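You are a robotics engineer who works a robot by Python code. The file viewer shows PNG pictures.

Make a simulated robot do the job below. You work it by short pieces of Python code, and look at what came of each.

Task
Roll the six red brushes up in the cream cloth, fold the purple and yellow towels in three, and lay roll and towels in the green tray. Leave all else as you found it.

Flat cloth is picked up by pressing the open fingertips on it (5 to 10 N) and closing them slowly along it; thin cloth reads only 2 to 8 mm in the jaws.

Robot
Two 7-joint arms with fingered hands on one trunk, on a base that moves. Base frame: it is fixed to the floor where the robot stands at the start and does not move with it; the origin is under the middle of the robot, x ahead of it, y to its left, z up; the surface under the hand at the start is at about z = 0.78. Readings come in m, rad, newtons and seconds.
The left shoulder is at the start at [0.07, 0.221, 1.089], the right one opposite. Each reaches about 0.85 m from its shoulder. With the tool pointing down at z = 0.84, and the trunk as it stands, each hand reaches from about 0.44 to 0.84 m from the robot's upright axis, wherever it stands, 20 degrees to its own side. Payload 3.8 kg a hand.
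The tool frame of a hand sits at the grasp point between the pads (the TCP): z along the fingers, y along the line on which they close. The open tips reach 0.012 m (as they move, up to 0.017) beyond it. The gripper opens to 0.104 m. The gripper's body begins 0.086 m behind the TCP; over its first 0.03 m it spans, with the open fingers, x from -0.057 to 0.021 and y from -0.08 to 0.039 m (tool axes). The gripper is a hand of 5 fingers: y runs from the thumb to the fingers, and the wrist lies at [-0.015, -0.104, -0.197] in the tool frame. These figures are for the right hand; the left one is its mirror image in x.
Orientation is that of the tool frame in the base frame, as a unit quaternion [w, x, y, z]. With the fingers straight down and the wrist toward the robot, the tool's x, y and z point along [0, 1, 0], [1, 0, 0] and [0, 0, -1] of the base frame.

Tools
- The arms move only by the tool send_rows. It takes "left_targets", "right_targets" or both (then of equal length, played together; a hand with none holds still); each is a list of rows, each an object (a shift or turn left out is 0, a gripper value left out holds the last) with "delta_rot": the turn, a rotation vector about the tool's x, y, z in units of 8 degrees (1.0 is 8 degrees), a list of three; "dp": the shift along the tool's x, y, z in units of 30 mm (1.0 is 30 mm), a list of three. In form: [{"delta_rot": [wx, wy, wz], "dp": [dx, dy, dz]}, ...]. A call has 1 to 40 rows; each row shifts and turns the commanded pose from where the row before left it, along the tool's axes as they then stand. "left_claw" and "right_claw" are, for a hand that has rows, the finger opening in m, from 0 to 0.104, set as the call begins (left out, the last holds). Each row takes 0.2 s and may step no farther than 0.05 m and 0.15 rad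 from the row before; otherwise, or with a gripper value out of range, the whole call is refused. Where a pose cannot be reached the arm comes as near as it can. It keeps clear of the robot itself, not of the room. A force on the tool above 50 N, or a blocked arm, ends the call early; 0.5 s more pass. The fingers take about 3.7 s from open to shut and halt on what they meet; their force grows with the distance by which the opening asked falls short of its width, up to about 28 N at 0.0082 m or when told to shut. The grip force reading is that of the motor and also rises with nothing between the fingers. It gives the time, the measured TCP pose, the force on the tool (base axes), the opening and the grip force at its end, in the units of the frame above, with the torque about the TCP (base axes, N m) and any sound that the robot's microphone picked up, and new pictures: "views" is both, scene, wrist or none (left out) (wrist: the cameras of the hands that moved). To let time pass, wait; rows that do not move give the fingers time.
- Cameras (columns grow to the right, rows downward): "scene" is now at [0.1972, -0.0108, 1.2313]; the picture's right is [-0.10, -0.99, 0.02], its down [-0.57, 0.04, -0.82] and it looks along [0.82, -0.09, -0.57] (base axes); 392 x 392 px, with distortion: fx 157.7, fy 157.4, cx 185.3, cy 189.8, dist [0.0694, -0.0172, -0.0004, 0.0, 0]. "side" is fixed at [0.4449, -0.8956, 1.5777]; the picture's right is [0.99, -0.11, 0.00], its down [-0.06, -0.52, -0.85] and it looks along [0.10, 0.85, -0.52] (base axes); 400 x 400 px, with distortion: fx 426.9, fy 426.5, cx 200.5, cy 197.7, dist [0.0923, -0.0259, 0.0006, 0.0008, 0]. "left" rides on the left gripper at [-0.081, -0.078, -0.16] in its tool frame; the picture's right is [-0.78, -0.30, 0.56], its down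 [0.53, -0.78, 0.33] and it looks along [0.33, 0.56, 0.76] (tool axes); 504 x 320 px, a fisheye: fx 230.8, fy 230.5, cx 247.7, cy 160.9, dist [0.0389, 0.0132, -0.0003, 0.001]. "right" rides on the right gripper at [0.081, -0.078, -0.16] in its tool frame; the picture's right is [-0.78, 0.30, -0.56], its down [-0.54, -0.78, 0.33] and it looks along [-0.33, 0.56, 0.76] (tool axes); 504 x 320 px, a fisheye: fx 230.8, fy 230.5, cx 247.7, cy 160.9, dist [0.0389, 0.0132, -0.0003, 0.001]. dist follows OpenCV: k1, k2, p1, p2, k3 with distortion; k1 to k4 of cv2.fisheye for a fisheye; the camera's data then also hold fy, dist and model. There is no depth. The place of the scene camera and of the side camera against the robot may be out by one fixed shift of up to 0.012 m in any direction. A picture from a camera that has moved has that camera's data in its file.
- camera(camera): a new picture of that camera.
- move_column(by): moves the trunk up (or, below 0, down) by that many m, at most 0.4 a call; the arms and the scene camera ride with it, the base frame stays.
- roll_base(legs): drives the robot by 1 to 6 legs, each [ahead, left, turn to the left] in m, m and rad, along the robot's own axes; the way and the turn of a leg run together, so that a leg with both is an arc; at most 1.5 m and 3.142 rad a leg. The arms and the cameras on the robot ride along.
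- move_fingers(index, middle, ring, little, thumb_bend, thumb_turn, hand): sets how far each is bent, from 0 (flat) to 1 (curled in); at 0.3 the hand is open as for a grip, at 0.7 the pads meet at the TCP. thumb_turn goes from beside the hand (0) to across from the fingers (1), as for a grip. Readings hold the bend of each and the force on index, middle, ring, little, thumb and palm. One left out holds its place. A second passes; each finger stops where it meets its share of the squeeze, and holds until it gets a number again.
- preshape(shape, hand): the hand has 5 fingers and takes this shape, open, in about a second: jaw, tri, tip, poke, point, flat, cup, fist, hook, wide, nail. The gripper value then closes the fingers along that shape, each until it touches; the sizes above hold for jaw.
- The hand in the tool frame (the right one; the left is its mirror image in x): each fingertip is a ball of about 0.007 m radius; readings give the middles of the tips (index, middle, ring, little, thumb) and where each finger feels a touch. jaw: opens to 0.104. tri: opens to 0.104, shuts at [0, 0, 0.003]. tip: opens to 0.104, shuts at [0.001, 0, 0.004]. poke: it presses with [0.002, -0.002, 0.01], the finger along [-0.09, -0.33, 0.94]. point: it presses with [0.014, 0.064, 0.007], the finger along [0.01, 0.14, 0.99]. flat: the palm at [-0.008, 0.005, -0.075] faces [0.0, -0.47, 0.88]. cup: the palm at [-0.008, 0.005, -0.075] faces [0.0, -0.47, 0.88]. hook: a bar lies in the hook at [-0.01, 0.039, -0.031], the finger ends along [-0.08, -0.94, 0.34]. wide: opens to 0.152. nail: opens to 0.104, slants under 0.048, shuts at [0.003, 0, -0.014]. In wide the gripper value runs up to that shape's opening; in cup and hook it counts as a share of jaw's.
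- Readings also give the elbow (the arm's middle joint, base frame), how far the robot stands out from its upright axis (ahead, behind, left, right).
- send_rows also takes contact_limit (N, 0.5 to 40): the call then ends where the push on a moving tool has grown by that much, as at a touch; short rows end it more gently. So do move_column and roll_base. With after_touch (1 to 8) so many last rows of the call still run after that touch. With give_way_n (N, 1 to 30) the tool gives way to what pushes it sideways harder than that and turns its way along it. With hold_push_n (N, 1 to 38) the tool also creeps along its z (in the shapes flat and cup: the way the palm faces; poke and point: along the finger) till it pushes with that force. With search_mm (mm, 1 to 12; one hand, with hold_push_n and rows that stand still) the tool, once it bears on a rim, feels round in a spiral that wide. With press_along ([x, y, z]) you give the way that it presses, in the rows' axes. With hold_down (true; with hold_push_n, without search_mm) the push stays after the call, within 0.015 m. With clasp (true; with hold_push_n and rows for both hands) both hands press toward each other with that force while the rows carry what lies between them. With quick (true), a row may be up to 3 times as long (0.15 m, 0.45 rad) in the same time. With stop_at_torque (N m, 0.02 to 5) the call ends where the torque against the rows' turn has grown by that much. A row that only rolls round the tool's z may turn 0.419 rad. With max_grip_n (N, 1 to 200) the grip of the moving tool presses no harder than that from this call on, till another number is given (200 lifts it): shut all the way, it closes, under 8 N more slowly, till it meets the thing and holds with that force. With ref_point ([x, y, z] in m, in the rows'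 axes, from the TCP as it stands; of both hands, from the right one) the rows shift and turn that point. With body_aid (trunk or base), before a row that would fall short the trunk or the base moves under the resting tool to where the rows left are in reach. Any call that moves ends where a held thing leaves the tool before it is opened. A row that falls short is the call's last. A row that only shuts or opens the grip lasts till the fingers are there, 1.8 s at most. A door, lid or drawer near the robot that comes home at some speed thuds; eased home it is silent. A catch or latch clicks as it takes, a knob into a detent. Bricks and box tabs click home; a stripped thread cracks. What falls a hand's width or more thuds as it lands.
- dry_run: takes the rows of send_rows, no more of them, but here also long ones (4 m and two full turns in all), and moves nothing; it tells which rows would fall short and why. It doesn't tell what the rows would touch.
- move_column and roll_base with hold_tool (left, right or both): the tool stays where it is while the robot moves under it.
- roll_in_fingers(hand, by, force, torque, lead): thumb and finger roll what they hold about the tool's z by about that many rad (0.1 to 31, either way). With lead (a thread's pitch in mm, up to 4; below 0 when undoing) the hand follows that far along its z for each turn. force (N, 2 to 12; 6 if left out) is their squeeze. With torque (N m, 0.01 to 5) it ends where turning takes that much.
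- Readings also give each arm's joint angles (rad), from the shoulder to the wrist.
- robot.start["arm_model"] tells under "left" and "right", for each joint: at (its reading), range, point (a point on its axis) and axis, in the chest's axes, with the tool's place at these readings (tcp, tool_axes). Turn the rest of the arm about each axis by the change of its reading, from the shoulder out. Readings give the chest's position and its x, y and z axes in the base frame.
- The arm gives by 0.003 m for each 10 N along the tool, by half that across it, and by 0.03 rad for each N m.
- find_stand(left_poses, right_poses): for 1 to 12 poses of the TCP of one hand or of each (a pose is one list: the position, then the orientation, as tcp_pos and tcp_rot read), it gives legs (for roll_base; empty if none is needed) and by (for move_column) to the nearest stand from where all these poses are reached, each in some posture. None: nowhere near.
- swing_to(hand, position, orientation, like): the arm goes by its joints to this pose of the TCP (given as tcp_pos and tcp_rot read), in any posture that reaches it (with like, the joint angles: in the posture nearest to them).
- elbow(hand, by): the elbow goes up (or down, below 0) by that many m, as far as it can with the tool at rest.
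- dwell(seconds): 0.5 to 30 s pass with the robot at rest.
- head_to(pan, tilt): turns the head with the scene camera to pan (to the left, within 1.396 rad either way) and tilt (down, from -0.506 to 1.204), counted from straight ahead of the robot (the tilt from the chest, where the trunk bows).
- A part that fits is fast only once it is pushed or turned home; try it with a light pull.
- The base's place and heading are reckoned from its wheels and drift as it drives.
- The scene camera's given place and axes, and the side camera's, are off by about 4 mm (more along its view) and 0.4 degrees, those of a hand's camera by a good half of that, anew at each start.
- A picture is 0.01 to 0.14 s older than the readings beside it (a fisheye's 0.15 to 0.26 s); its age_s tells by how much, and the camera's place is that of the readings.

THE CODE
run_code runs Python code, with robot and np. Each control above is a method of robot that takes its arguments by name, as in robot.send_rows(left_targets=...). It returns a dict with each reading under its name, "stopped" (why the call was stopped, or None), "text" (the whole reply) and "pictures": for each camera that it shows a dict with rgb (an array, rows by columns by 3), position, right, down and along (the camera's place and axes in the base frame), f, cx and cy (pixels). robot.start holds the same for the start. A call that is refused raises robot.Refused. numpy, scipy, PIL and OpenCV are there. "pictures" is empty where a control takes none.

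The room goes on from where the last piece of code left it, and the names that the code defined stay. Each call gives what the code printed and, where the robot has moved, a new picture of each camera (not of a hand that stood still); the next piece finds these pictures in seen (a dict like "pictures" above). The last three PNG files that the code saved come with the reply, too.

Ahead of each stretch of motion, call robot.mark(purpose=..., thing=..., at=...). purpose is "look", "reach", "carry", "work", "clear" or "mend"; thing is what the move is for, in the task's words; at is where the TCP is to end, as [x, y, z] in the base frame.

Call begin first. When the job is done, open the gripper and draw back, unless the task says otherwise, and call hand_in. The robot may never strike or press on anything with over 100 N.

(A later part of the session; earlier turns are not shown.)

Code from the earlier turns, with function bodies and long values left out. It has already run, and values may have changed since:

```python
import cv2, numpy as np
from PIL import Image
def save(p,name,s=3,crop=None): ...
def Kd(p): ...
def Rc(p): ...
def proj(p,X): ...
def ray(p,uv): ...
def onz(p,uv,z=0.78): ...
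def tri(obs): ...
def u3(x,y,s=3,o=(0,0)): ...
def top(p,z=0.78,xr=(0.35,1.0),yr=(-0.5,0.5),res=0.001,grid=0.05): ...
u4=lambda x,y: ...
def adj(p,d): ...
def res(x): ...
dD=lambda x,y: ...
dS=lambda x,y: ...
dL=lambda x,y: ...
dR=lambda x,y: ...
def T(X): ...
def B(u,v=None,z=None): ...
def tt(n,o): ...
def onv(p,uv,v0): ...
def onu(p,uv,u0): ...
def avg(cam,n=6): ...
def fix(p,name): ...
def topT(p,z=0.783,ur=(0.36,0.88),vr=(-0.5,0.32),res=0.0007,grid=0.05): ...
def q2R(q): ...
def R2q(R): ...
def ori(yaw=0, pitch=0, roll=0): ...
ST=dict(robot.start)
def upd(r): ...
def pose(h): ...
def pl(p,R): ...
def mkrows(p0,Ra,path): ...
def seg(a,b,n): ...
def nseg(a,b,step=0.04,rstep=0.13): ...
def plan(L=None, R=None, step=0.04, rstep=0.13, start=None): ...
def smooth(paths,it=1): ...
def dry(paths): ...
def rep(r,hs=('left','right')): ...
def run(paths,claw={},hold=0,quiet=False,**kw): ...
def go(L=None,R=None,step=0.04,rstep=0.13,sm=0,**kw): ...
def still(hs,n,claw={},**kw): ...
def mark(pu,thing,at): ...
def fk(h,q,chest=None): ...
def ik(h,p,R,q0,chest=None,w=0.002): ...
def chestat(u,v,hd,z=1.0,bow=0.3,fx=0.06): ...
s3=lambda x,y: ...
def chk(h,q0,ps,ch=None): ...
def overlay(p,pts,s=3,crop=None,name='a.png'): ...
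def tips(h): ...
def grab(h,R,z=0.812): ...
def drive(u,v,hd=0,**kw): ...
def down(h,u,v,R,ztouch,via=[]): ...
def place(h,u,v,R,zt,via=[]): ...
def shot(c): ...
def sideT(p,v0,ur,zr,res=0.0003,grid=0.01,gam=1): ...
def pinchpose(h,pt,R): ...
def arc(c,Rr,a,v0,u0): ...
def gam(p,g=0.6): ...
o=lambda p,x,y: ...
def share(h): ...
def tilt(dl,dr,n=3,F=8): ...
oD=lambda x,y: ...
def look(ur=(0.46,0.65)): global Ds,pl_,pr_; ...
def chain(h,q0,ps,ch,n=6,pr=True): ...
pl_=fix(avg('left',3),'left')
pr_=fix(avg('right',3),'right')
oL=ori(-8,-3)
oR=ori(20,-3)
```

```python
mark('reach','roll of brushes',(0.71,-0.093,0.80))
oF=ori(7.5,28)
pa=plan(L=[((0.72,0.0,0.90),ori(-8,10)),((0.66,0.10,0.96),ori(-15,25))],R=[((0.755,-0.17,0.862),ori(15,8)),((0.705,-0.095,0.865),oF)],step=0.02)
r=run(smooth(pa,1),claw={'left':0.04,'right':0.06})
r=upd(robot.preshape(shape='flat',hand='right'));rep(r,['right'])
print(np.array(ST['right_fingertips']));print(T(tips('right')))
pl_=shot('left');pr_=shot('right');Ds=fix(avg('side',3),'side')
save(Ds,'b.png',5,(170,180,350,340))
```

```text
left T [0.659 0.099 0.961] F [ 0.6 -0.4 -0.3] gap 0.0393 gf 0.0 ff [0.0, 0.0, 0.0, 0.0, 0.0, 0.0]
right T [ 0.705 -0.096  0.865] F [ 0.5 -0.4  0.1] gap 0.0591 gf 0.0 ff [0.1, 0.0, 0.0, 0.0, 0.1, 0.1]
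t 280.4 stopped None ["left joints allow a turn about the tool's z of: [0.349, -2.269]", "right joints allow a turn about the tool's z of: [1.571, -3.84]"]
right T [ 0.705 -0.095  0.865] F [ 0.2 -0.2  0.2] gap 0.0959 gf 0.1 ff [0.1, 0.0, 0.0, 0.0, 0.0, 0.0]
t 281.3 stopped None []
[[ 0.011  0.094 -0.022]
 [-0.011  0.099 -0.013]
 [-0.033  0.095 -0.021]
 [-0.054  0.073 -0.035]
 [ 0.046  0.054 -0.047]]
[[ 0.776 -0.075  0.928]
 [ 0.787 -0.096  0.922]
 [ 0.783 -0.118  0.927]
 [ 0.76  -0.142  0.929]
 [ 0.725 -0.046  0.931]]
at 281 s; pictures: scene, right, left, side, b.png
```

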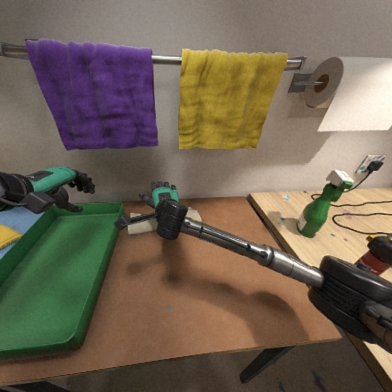

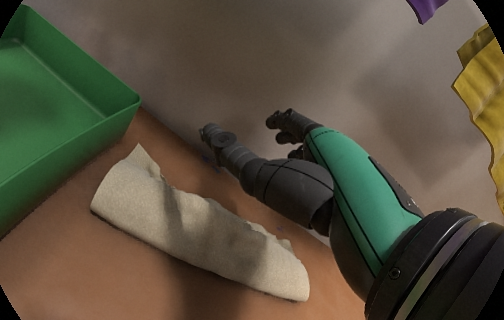

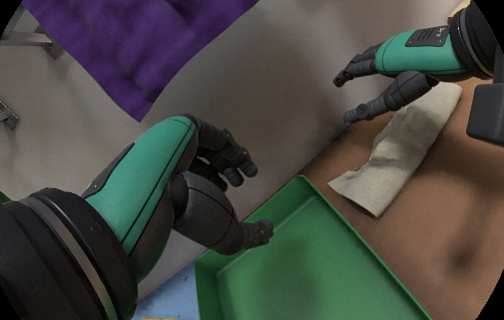

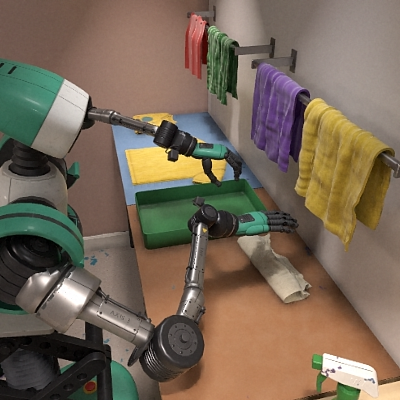

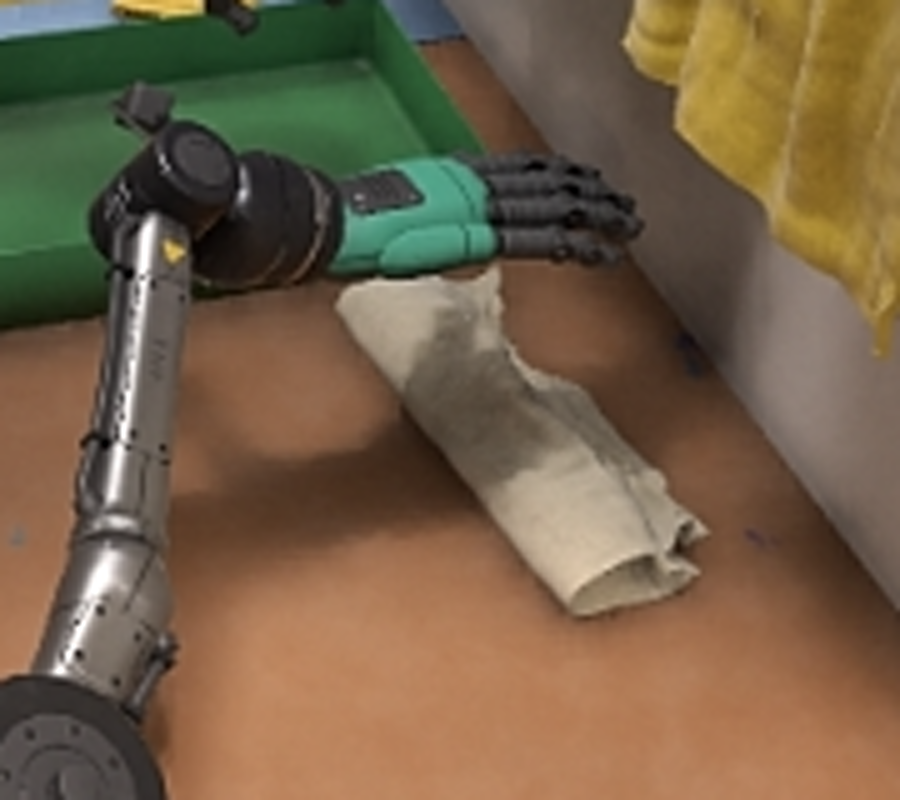

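```python
print(T(ST['right_elbow']),T(ST['left_elbow']),T(ST['chest position']),ST['chest axes'],ST['right_joint angles'],ST['trunk travel left (down, up)'])
oF=ori(7.5,31)
q=chain('right',ST['right_joint angles'],[((0.715,-0.093,0.75),oF),((0.565,-0.113,0.75),oF)],None)
Image.fromarray(np.vstack([topT(gam(pl_,0.8),0.800,(0.65,0.83),(-0.28,0.06),0.0003,0.01),topT(gam(pr_,0.8),0.795,(0.65,0.83),(-0.28,0.06),0.0003,0.01)])).save('a.png')
```

```text
[ 0.392 -0.429  0.932] [0.256 0.39  1.098] [ 0.125 -0.11   1.098] [[0.9702, 0.1258, -0.2073], [-0.1286, 0.9917, -0.0001], [0.2056, 0.0267, 0.9783]] [1.126, 0.433, -1.159, 1.847, 0.023, -1.265, 1.134] [-0.175, 0.282]
r [ 0.715 -0.093  0.75 ] [ 0.97  0.4  -1.27  1.62 -0.3  -1.02  1.36] 0.0 0.0 elb [ 0.36 -0.42  0.89] wr [ 0.53 -0.13  0.87]
r [ 0.565 -0.113  0.75 ] [ 0.76  0.61 -1.37  2.11 -0.51 -1.31  1.41] 0.0 0.0 elb [ 0.3  -0.47  0.87] wr [ 0.38 -0.15  0.87]
at 281 s; pictures: a.png
```

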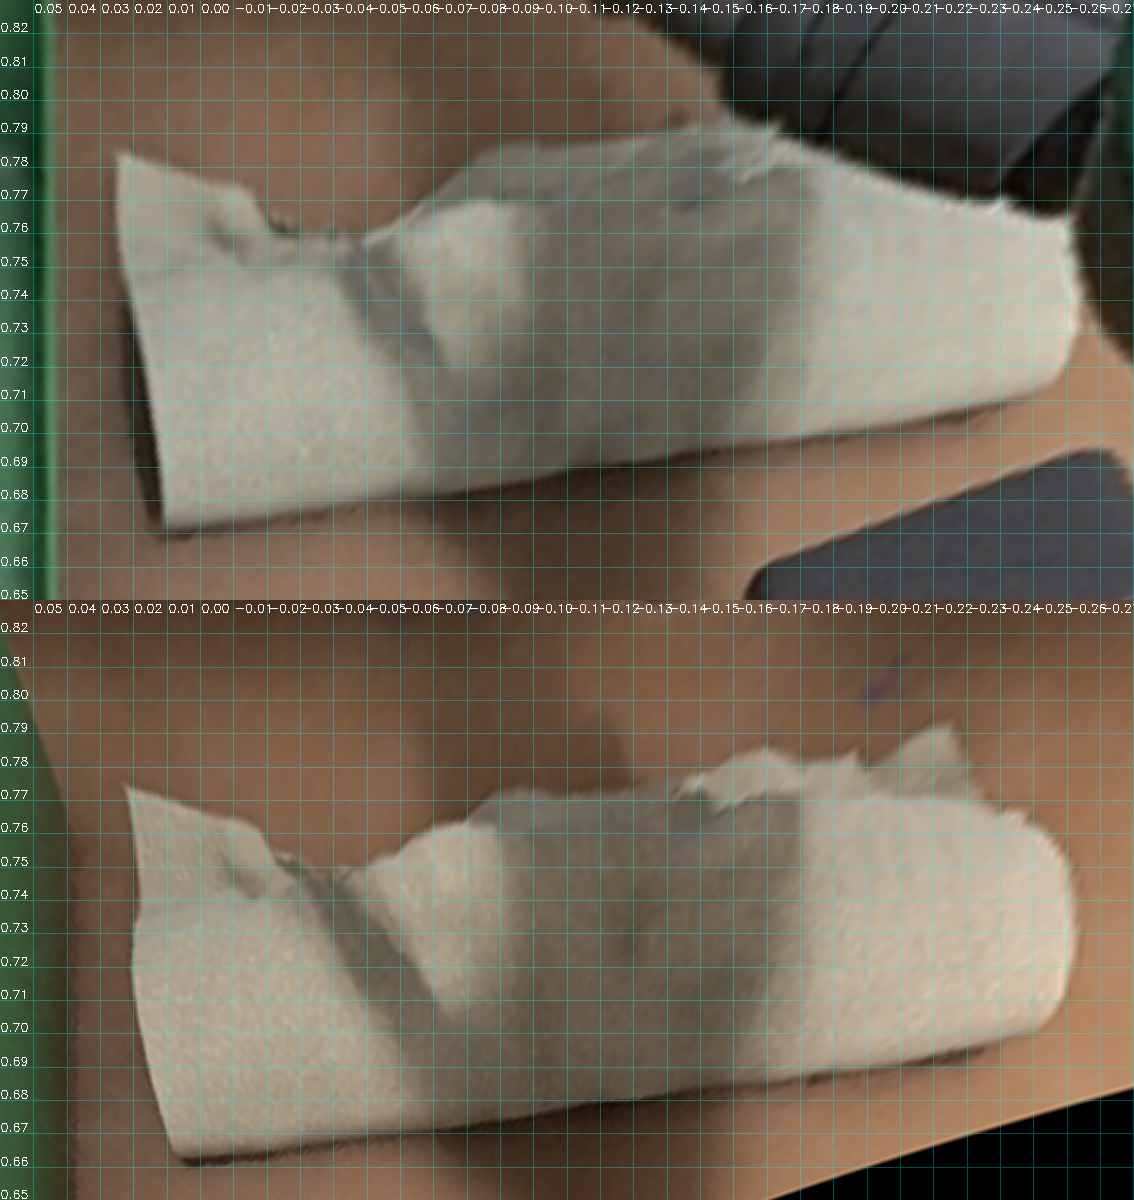

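```python
r=go(R=[((0.718,-0.093,0.785),oF)],step=0.016,quiet=True)
r=go(R=[((0.718,-0.093,0.735),oF)],step=0.003,contact_limit=1.5)
print(T(tips('right')),T(ST['right_elbow']))
pl_=shot('left');pr_=shot('right');Ds=fix(avg('side',3),'side')
save(Ds,'b.png',6,(170,210,330,330))
Image.fromarray(np.hstack([gam(pl_,0.8)['rgb'],gam(pr_,0.8)['rgb']])).resize((1764,560),Image.LANCZOS).save('c.png')
```

```text
right T [ 0.719 -0.093  0.748] F [ 0.4 -0.2  0.7] gap 0.0 gf 0.1 ff [0.1, 0.0, 0.0, 0.1, 0.1, 0.1]
t 286.6 stopped stopped in row 15 (right hand): the force on the tool changed by as much as was asked; the commanded pose now lies on the row's line, as far along as the tool got ["right joints allow a turn about the tool's z of: [1.92, -6.109]", "stopped in row 15 (right hand): the force on the tool changed by as much as was asked; the commanded pose now lies on the row's line, as far along as the tool got"]
[[ 0.786 -0.072  0.82 ]
 [ 0.8   -0.092  0.82 ]
 [ 0.794 -0.116  0.819]
 [ 0.772 -0.141  0.818]
 [ 0.737 -0.049  0.817]] [ 0.365 -0.416  0.893]
at 287 s; pictures: scene, right, side, b.png, c.png
```

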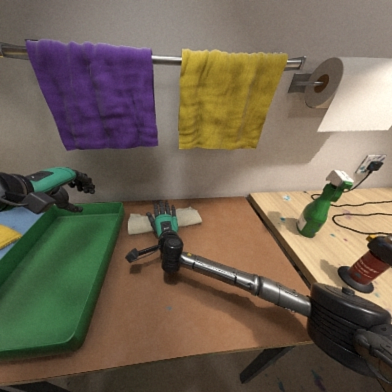

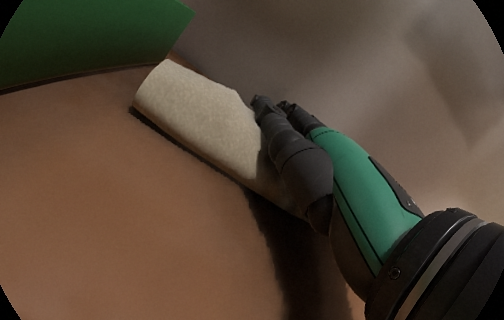

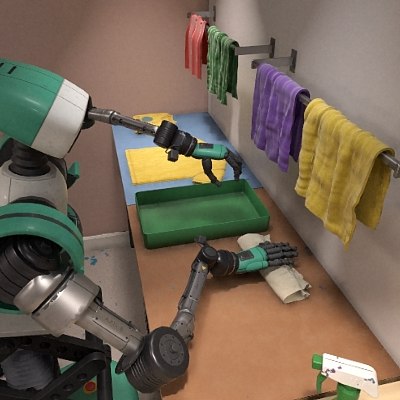

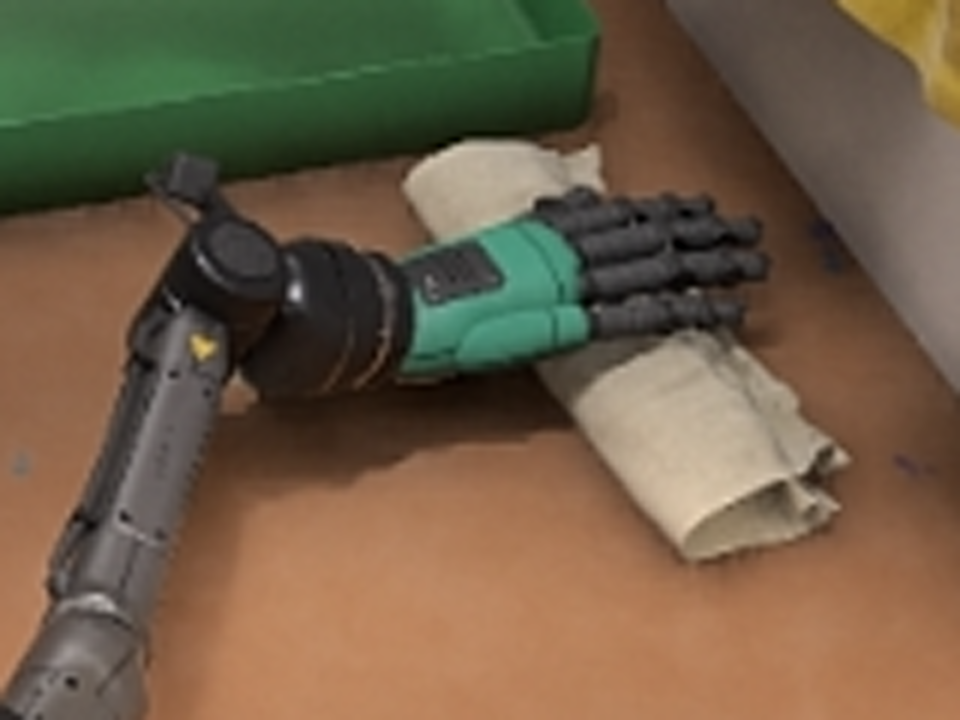

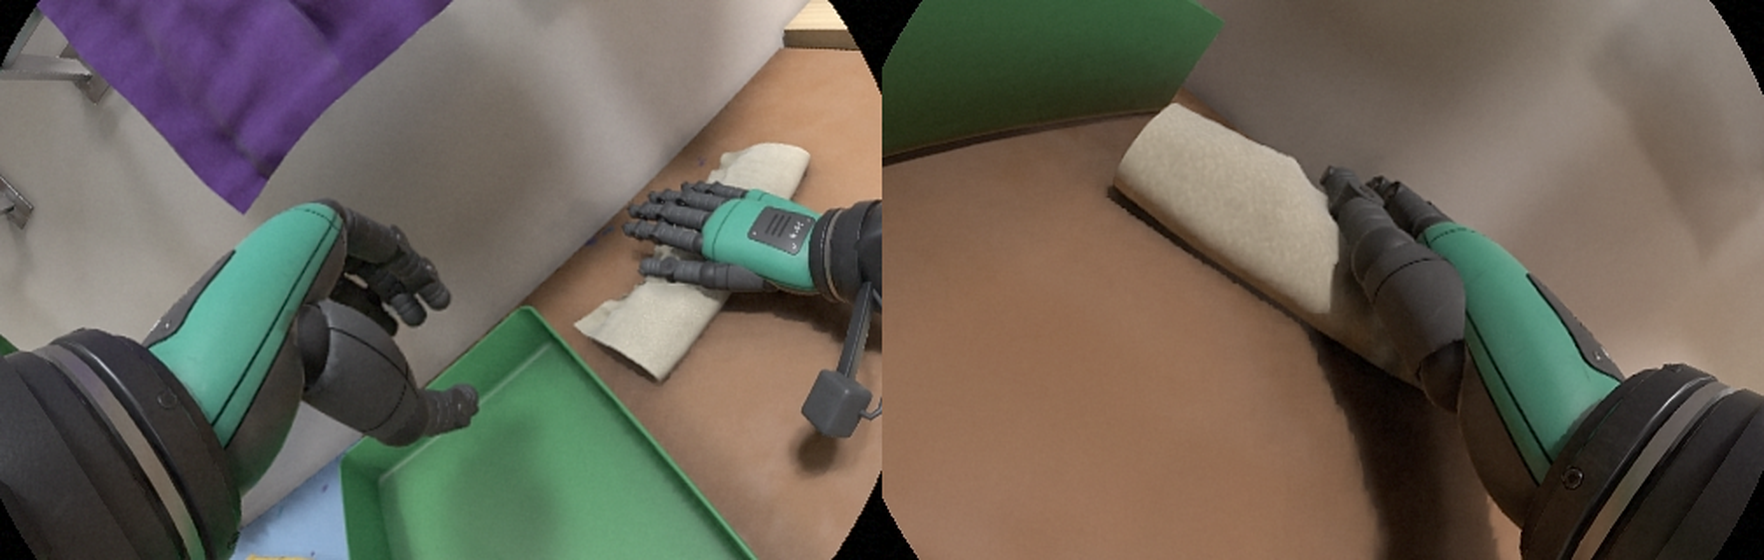

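```python
mark('work','roll of brushes',(0.57,-0.112,0.748))
nF=np.array([-np.cos(np.radians(7.5)),-np.sin(np.radians(7.5)),0])
def rollstep(d,f=2.5,step=0.003):
    p=T(pose('right')[0])
    r=go(R=[(p+nF*d,oF)],step=step,hold_push_n=f)
    return r
def lookroll(ur,vs=-0.243):
    global pl_,pr_,Ds
    pl_=shot('left');pr_=shot('right');Ds=fix(avg('side',3),'side')
    Image.fromarray(sideT(gam(Ds,1.1),vs,ur,(0.76,0.90),0.0002,0.01)).save('b.png')
    Image.fromarray(np.hstack([gam(pl_,0.8)['rgb'][40:300,260:504],gam(pr_,0.8)['rgb'][20:280,60:360]])).resize((1632,780),Image.LANCZOS).save('c.png')
rollstep(0.06)
lookroll((0.62,0.82))
```

```text
right T [ 0.66  -0.101  0.743] F [ 0.4 -0.1  0.5] gap 0.0 gf 0.2 ff [0.0, 0.1, 0.0, 0.0, 0.0, 0.1]
t 291.3 stopped None ["right joints allow a turn about the tool's z of: [1.92, -1.571]"]
at 291 s; pictures: scene, right, side, b.png, c.png
```

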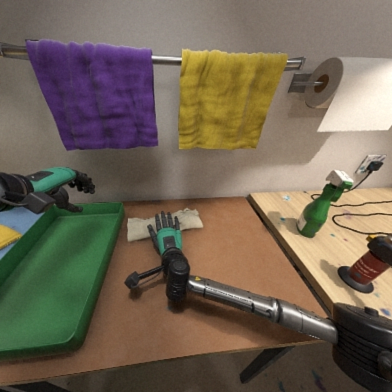

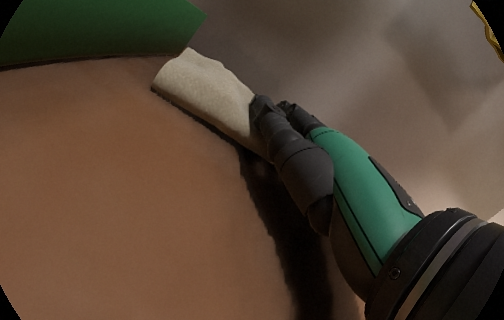

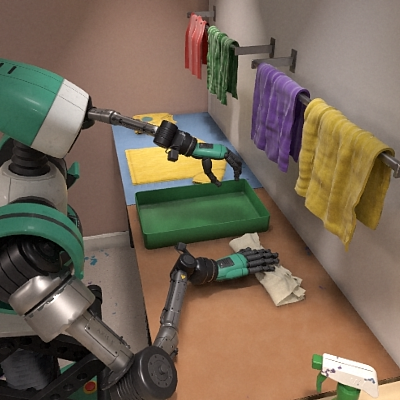

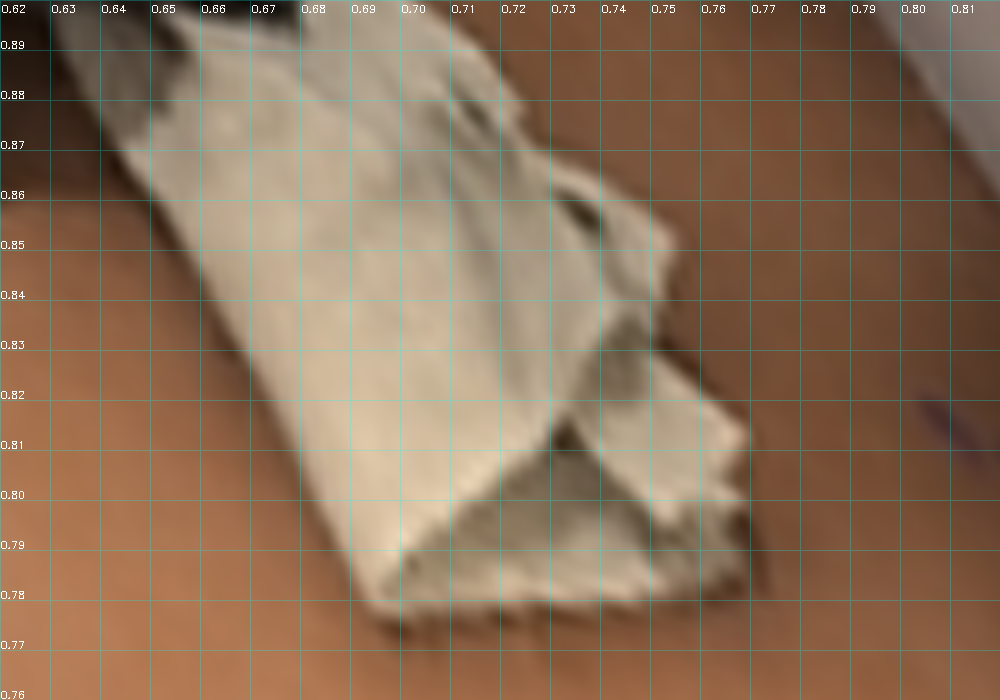

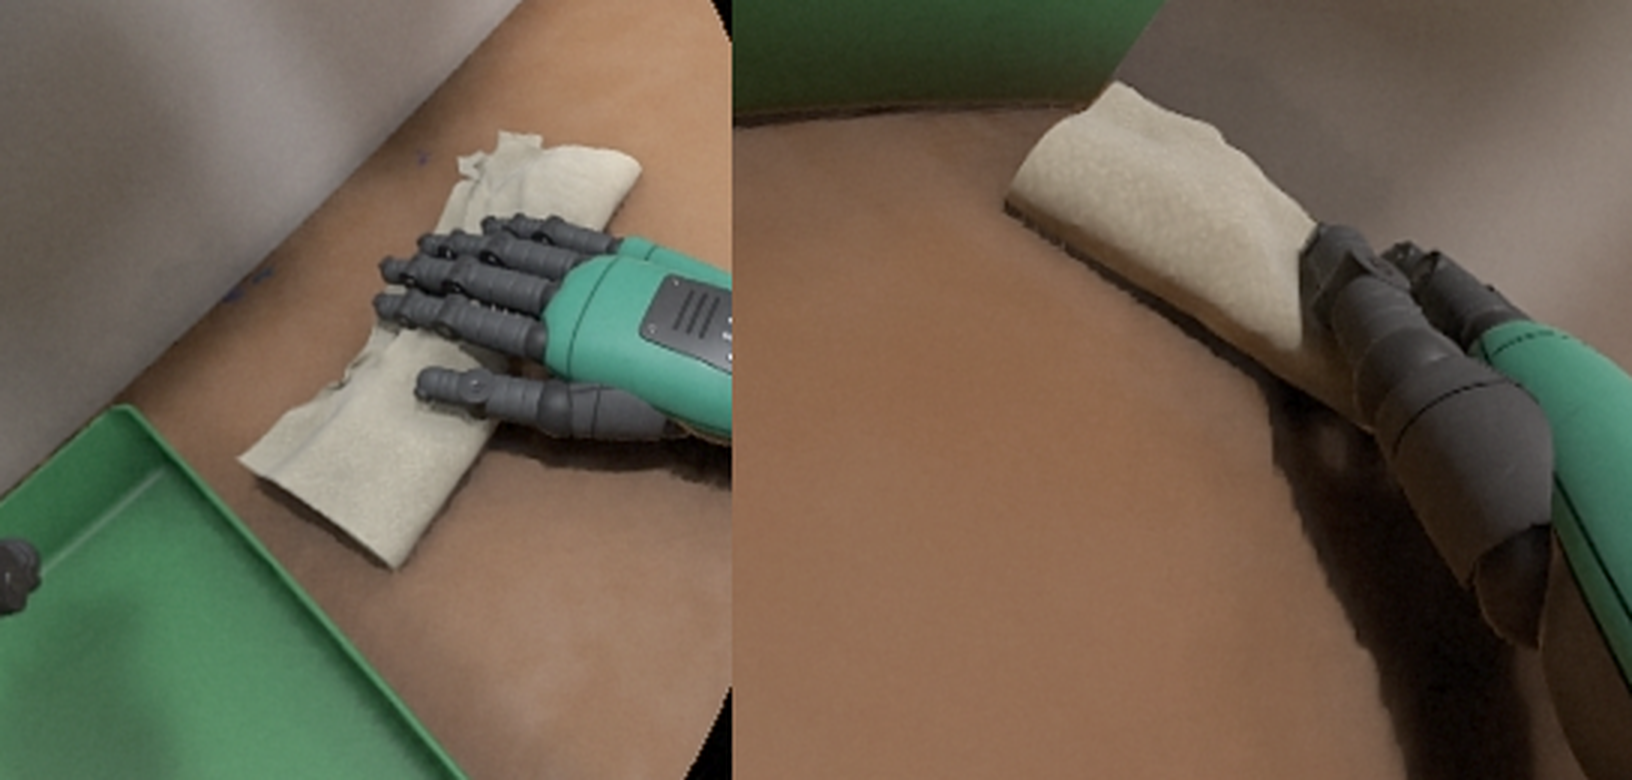

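```python
rollstep(0.05,f=3.0)
lookroll((0.60,0.80))
print(T(tips('right')))
```

```text
right T [ 0.611 -0.108  0.738] F [ 1.1 -0.   3.9] gap 0.0 gf 0.0 ff [0.0, 0.0, 0.0, 0.1, 0.1, 0.0]
t 295.3 stopped None ["right joints allow a turn about the tool's z of: [1.745, -1.745]"]
[[ 0.679 -0.086  0.81 ]
 [ 0.692 -0.107  0.809]
 [ 0.686 -0.131  0.809]
 [ 0.663 -0.156  0.808]
 [ 0.629 -0.064  0.808]]
at 297 s; pictures: scene, right, side, b.png, c.png
```

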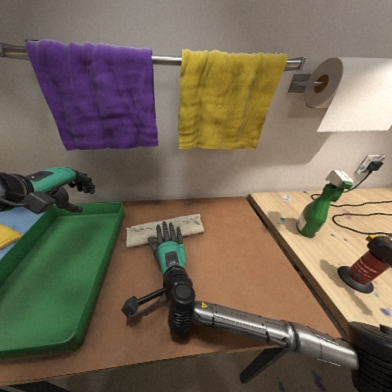

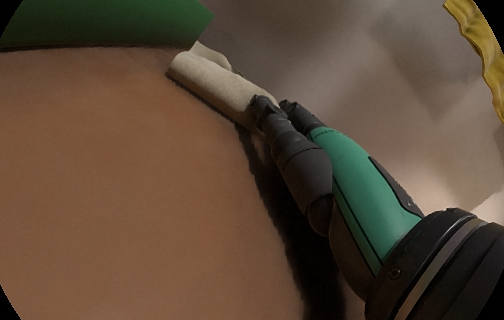

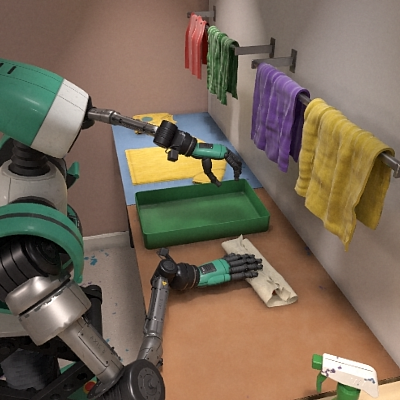

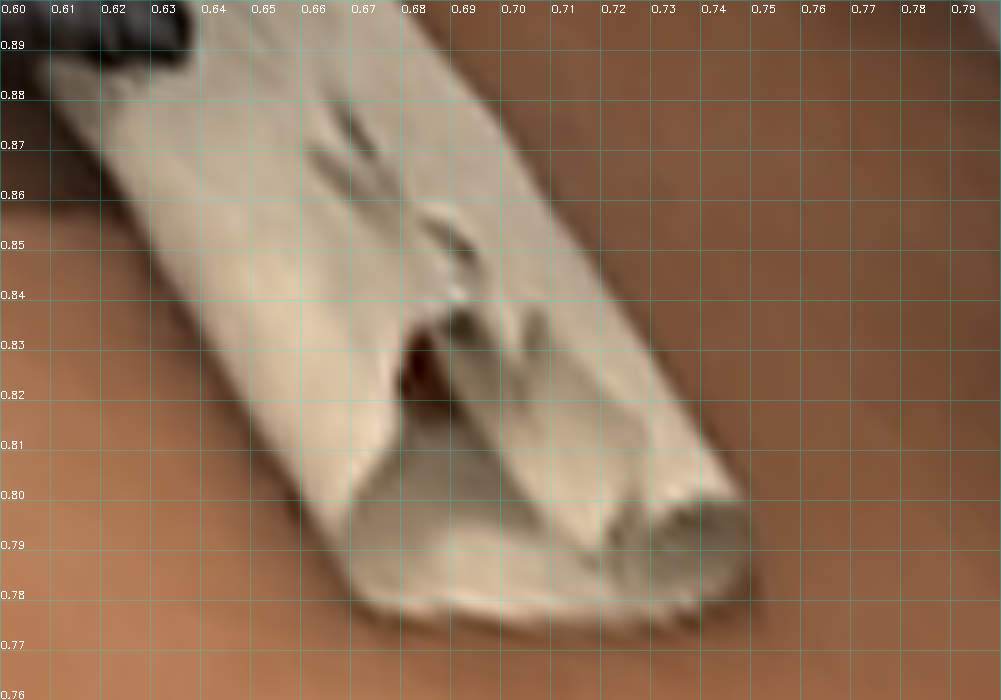

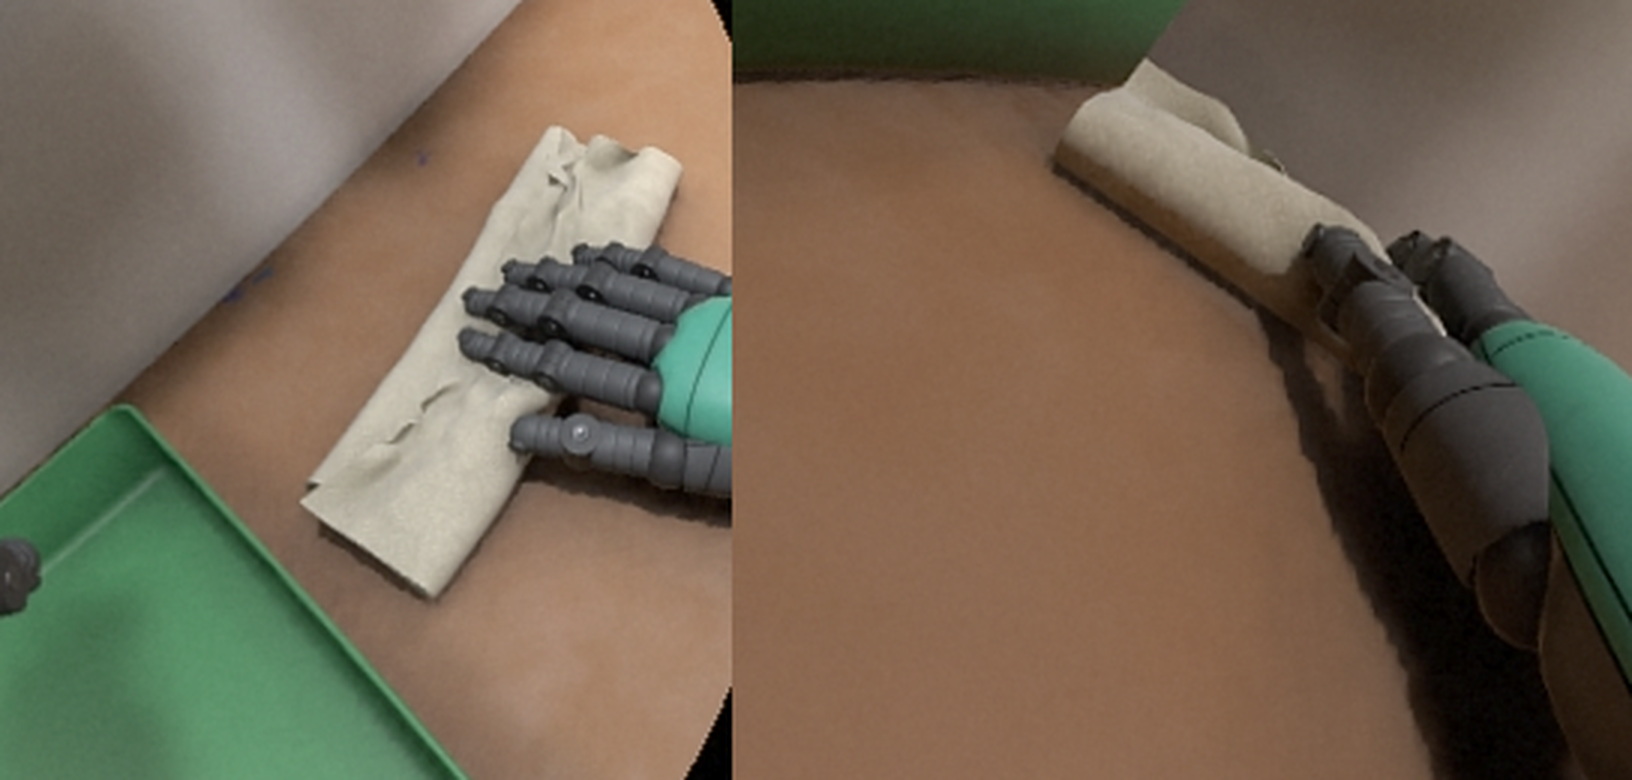

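```python
mark('mend','cream cloth',(0.50,-0.11,0.757))
drive(0.04,-0.111,hold_tool='right')
ft=np.array([-0.011,0.099,-0.013])
def tcp_for(tip,R,f=ft): return np.array(tip)-T(R.apply(f))
oF2=ori(7.5,18)
tp=T(tips('right'))[1]
pa=plan(R=[(tcp_for(tp+nF*0.03+[0,0,-0.003],oF2),oF2),(tcp_for(tp+nF*0.07+[0,0,-0.008],oF2),oF2)],step=0.005)
print(dry(pa)[:200])
r=run(pa,hold_push_n=2.0)
lookroll((0.56,0.78))
print(T(tips('right')))
```

```text
left T [0.603 0.099 0.961] F [ 0.5 -0.3 -0.3] gap 0.0393 gf 0.0 ff [0.1, 0.0, 0.0, 0.0, 0.0, 0.0]
right T [ 0.612 -0.107  0.738] F [ 0.2 -0.3  3.8] gap 0.0959 gf 0.0 ff [0.0, 0.0, 0.1, 0.1, 0.0, 0.0]
t 298.6 stopped None []
base [ 0.038 -0.111  0.   ] 0.09115555718761911
every row is in reach
right fingertips at the last pose, as now bent (base frame): [[0.622, -0.016, 0.811], [0.639, -0.035, 0.809], [0.635, -0.059, 0.811], [0.616, -0.086, 0.815], [0.572, 0.001, 0.82]
right T [ 0.534 -0.117  0.753] F [ 0.9 -0.1  1.4] gap 0.0959 gf 0.1 ff [0.1, 0.1, 0.1, 0.1, 0.0, 0.0]
t 303.0 stopped None ["right joints allow a turn about the tool's z of: [1.396, -4.363]"]
[[ 0.615 -0.094  0.808]
 [ 0.629 -0.116  0.805]
 [ 0.622 -0.139  0.809]
 [ 0.599 -0.164  0.808]
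 [ 0.568 -0.071  0.817]]
at 303 s; pictures: scene, right, left, side, b.png, c.png
```

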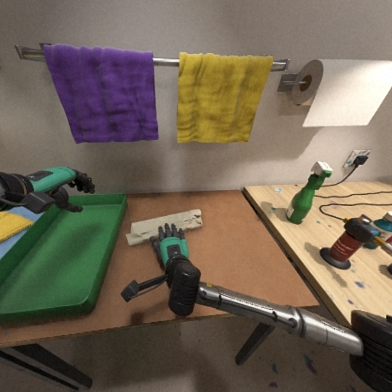

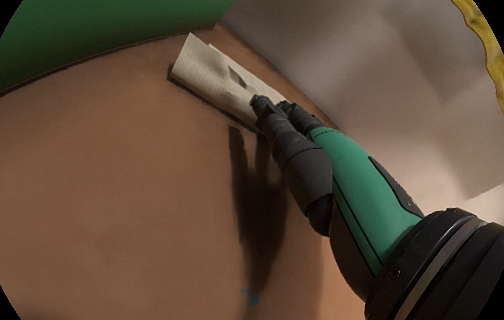

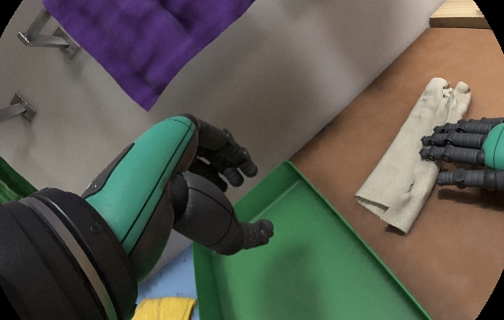

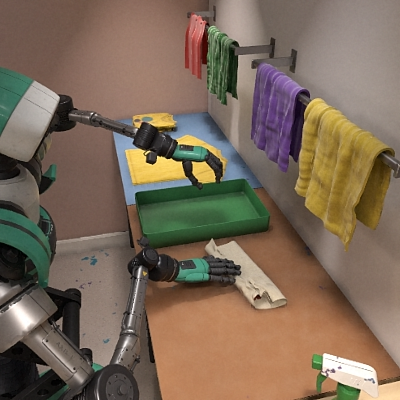

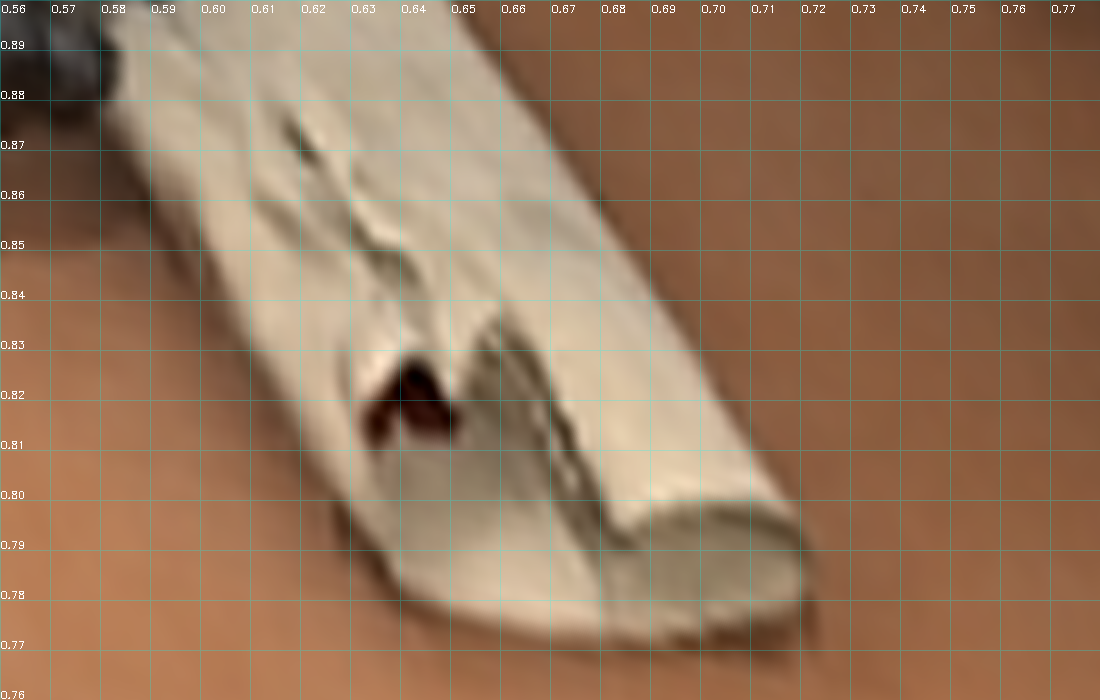

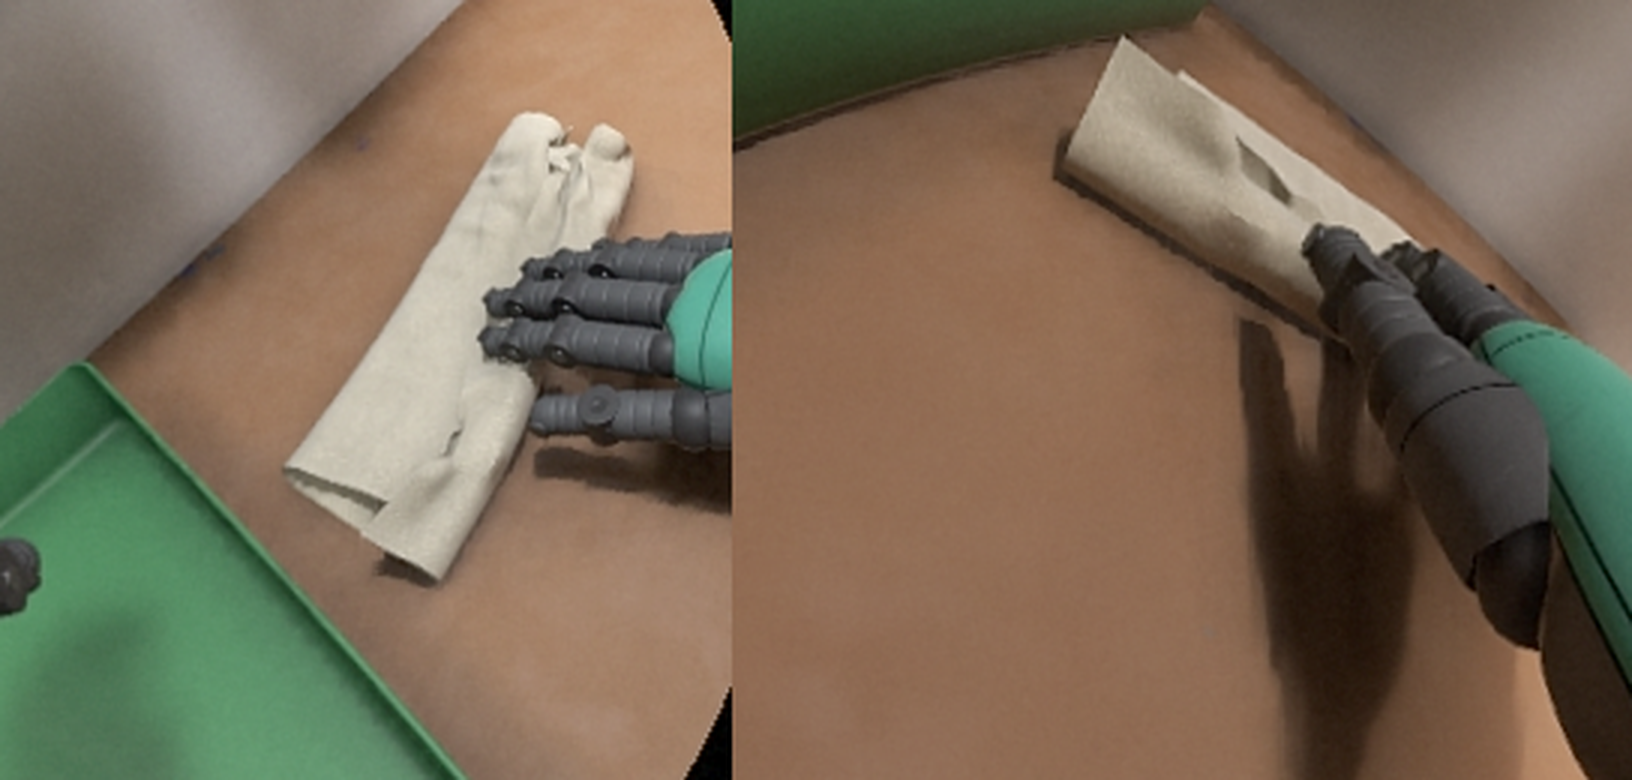

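```python
mark('look','cream cloth',(0.66,-0.2,0.87))
p=T(pose('right')[0])
r=go(R=[(p+[0,0,0.04],oF2),((0.60,-0.17,0.86),ori(10,10)),((0.665,-0.22,0.87),ori(15,5))],L=[((0.603,0.099,0.961),ori(-15,25)),((0.62,0.05,0.93),ori(-15,12)),((0.635,-0.01,0.89),ori(-10,5))],step=0.025,sm=1,hold=1)
r=upd(robot.preshape(shape='jaw',hand='right'))
pl_=fix(avg('left',3),'left');pr_=fix(avg('right',3),'right');Ds=fix(avg('side',3),'side')
Image.fromarray(np.vstack([topT(gam(pl_,0.9),0.800,(0.57,0.75),(-0.28,0.06),0.0003,0.01),topT(gam(pr_,0.9),0.795,(0.57,0.75),(-0.28,0.06),0.0003,0.01)])).save('a.png')
Image.fromarray(np.hstack([gam(pl_,0.9)['rgb'][30:320,170:474],gam(pr_,0.9)['rgb'][30:320,30:334]])).resize((1824,870),Image.LANCZOS).save('c.png')
save(Ds,'b.png',9,(195,225,305,320))
```

```text
left T [ 0.635 -0.011  0.889] F [ 0.4 -0.2 -0.1] gap 0.0393 gf 0.0 ff [0.0, 0.1, 0.0, 0.0, 0.0, 0.1]
right T [ 0.666 -0.22   0.869] F [ 0.1 -0.2 -0.1] gap 0.0 gf 0.1 ff [0.0, 0.0, 0.0, 0.0, 0.1, 0.0]
t 306.4 stopped None ["left joints allow a turn about the tool's z of: [2.618, -2.618]", "right joints allow a turn about the tool's z of: [2.443, -1.92]"]
at 307 s; pictures: scene, right, left, side, a.png, c.png, b.png
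```

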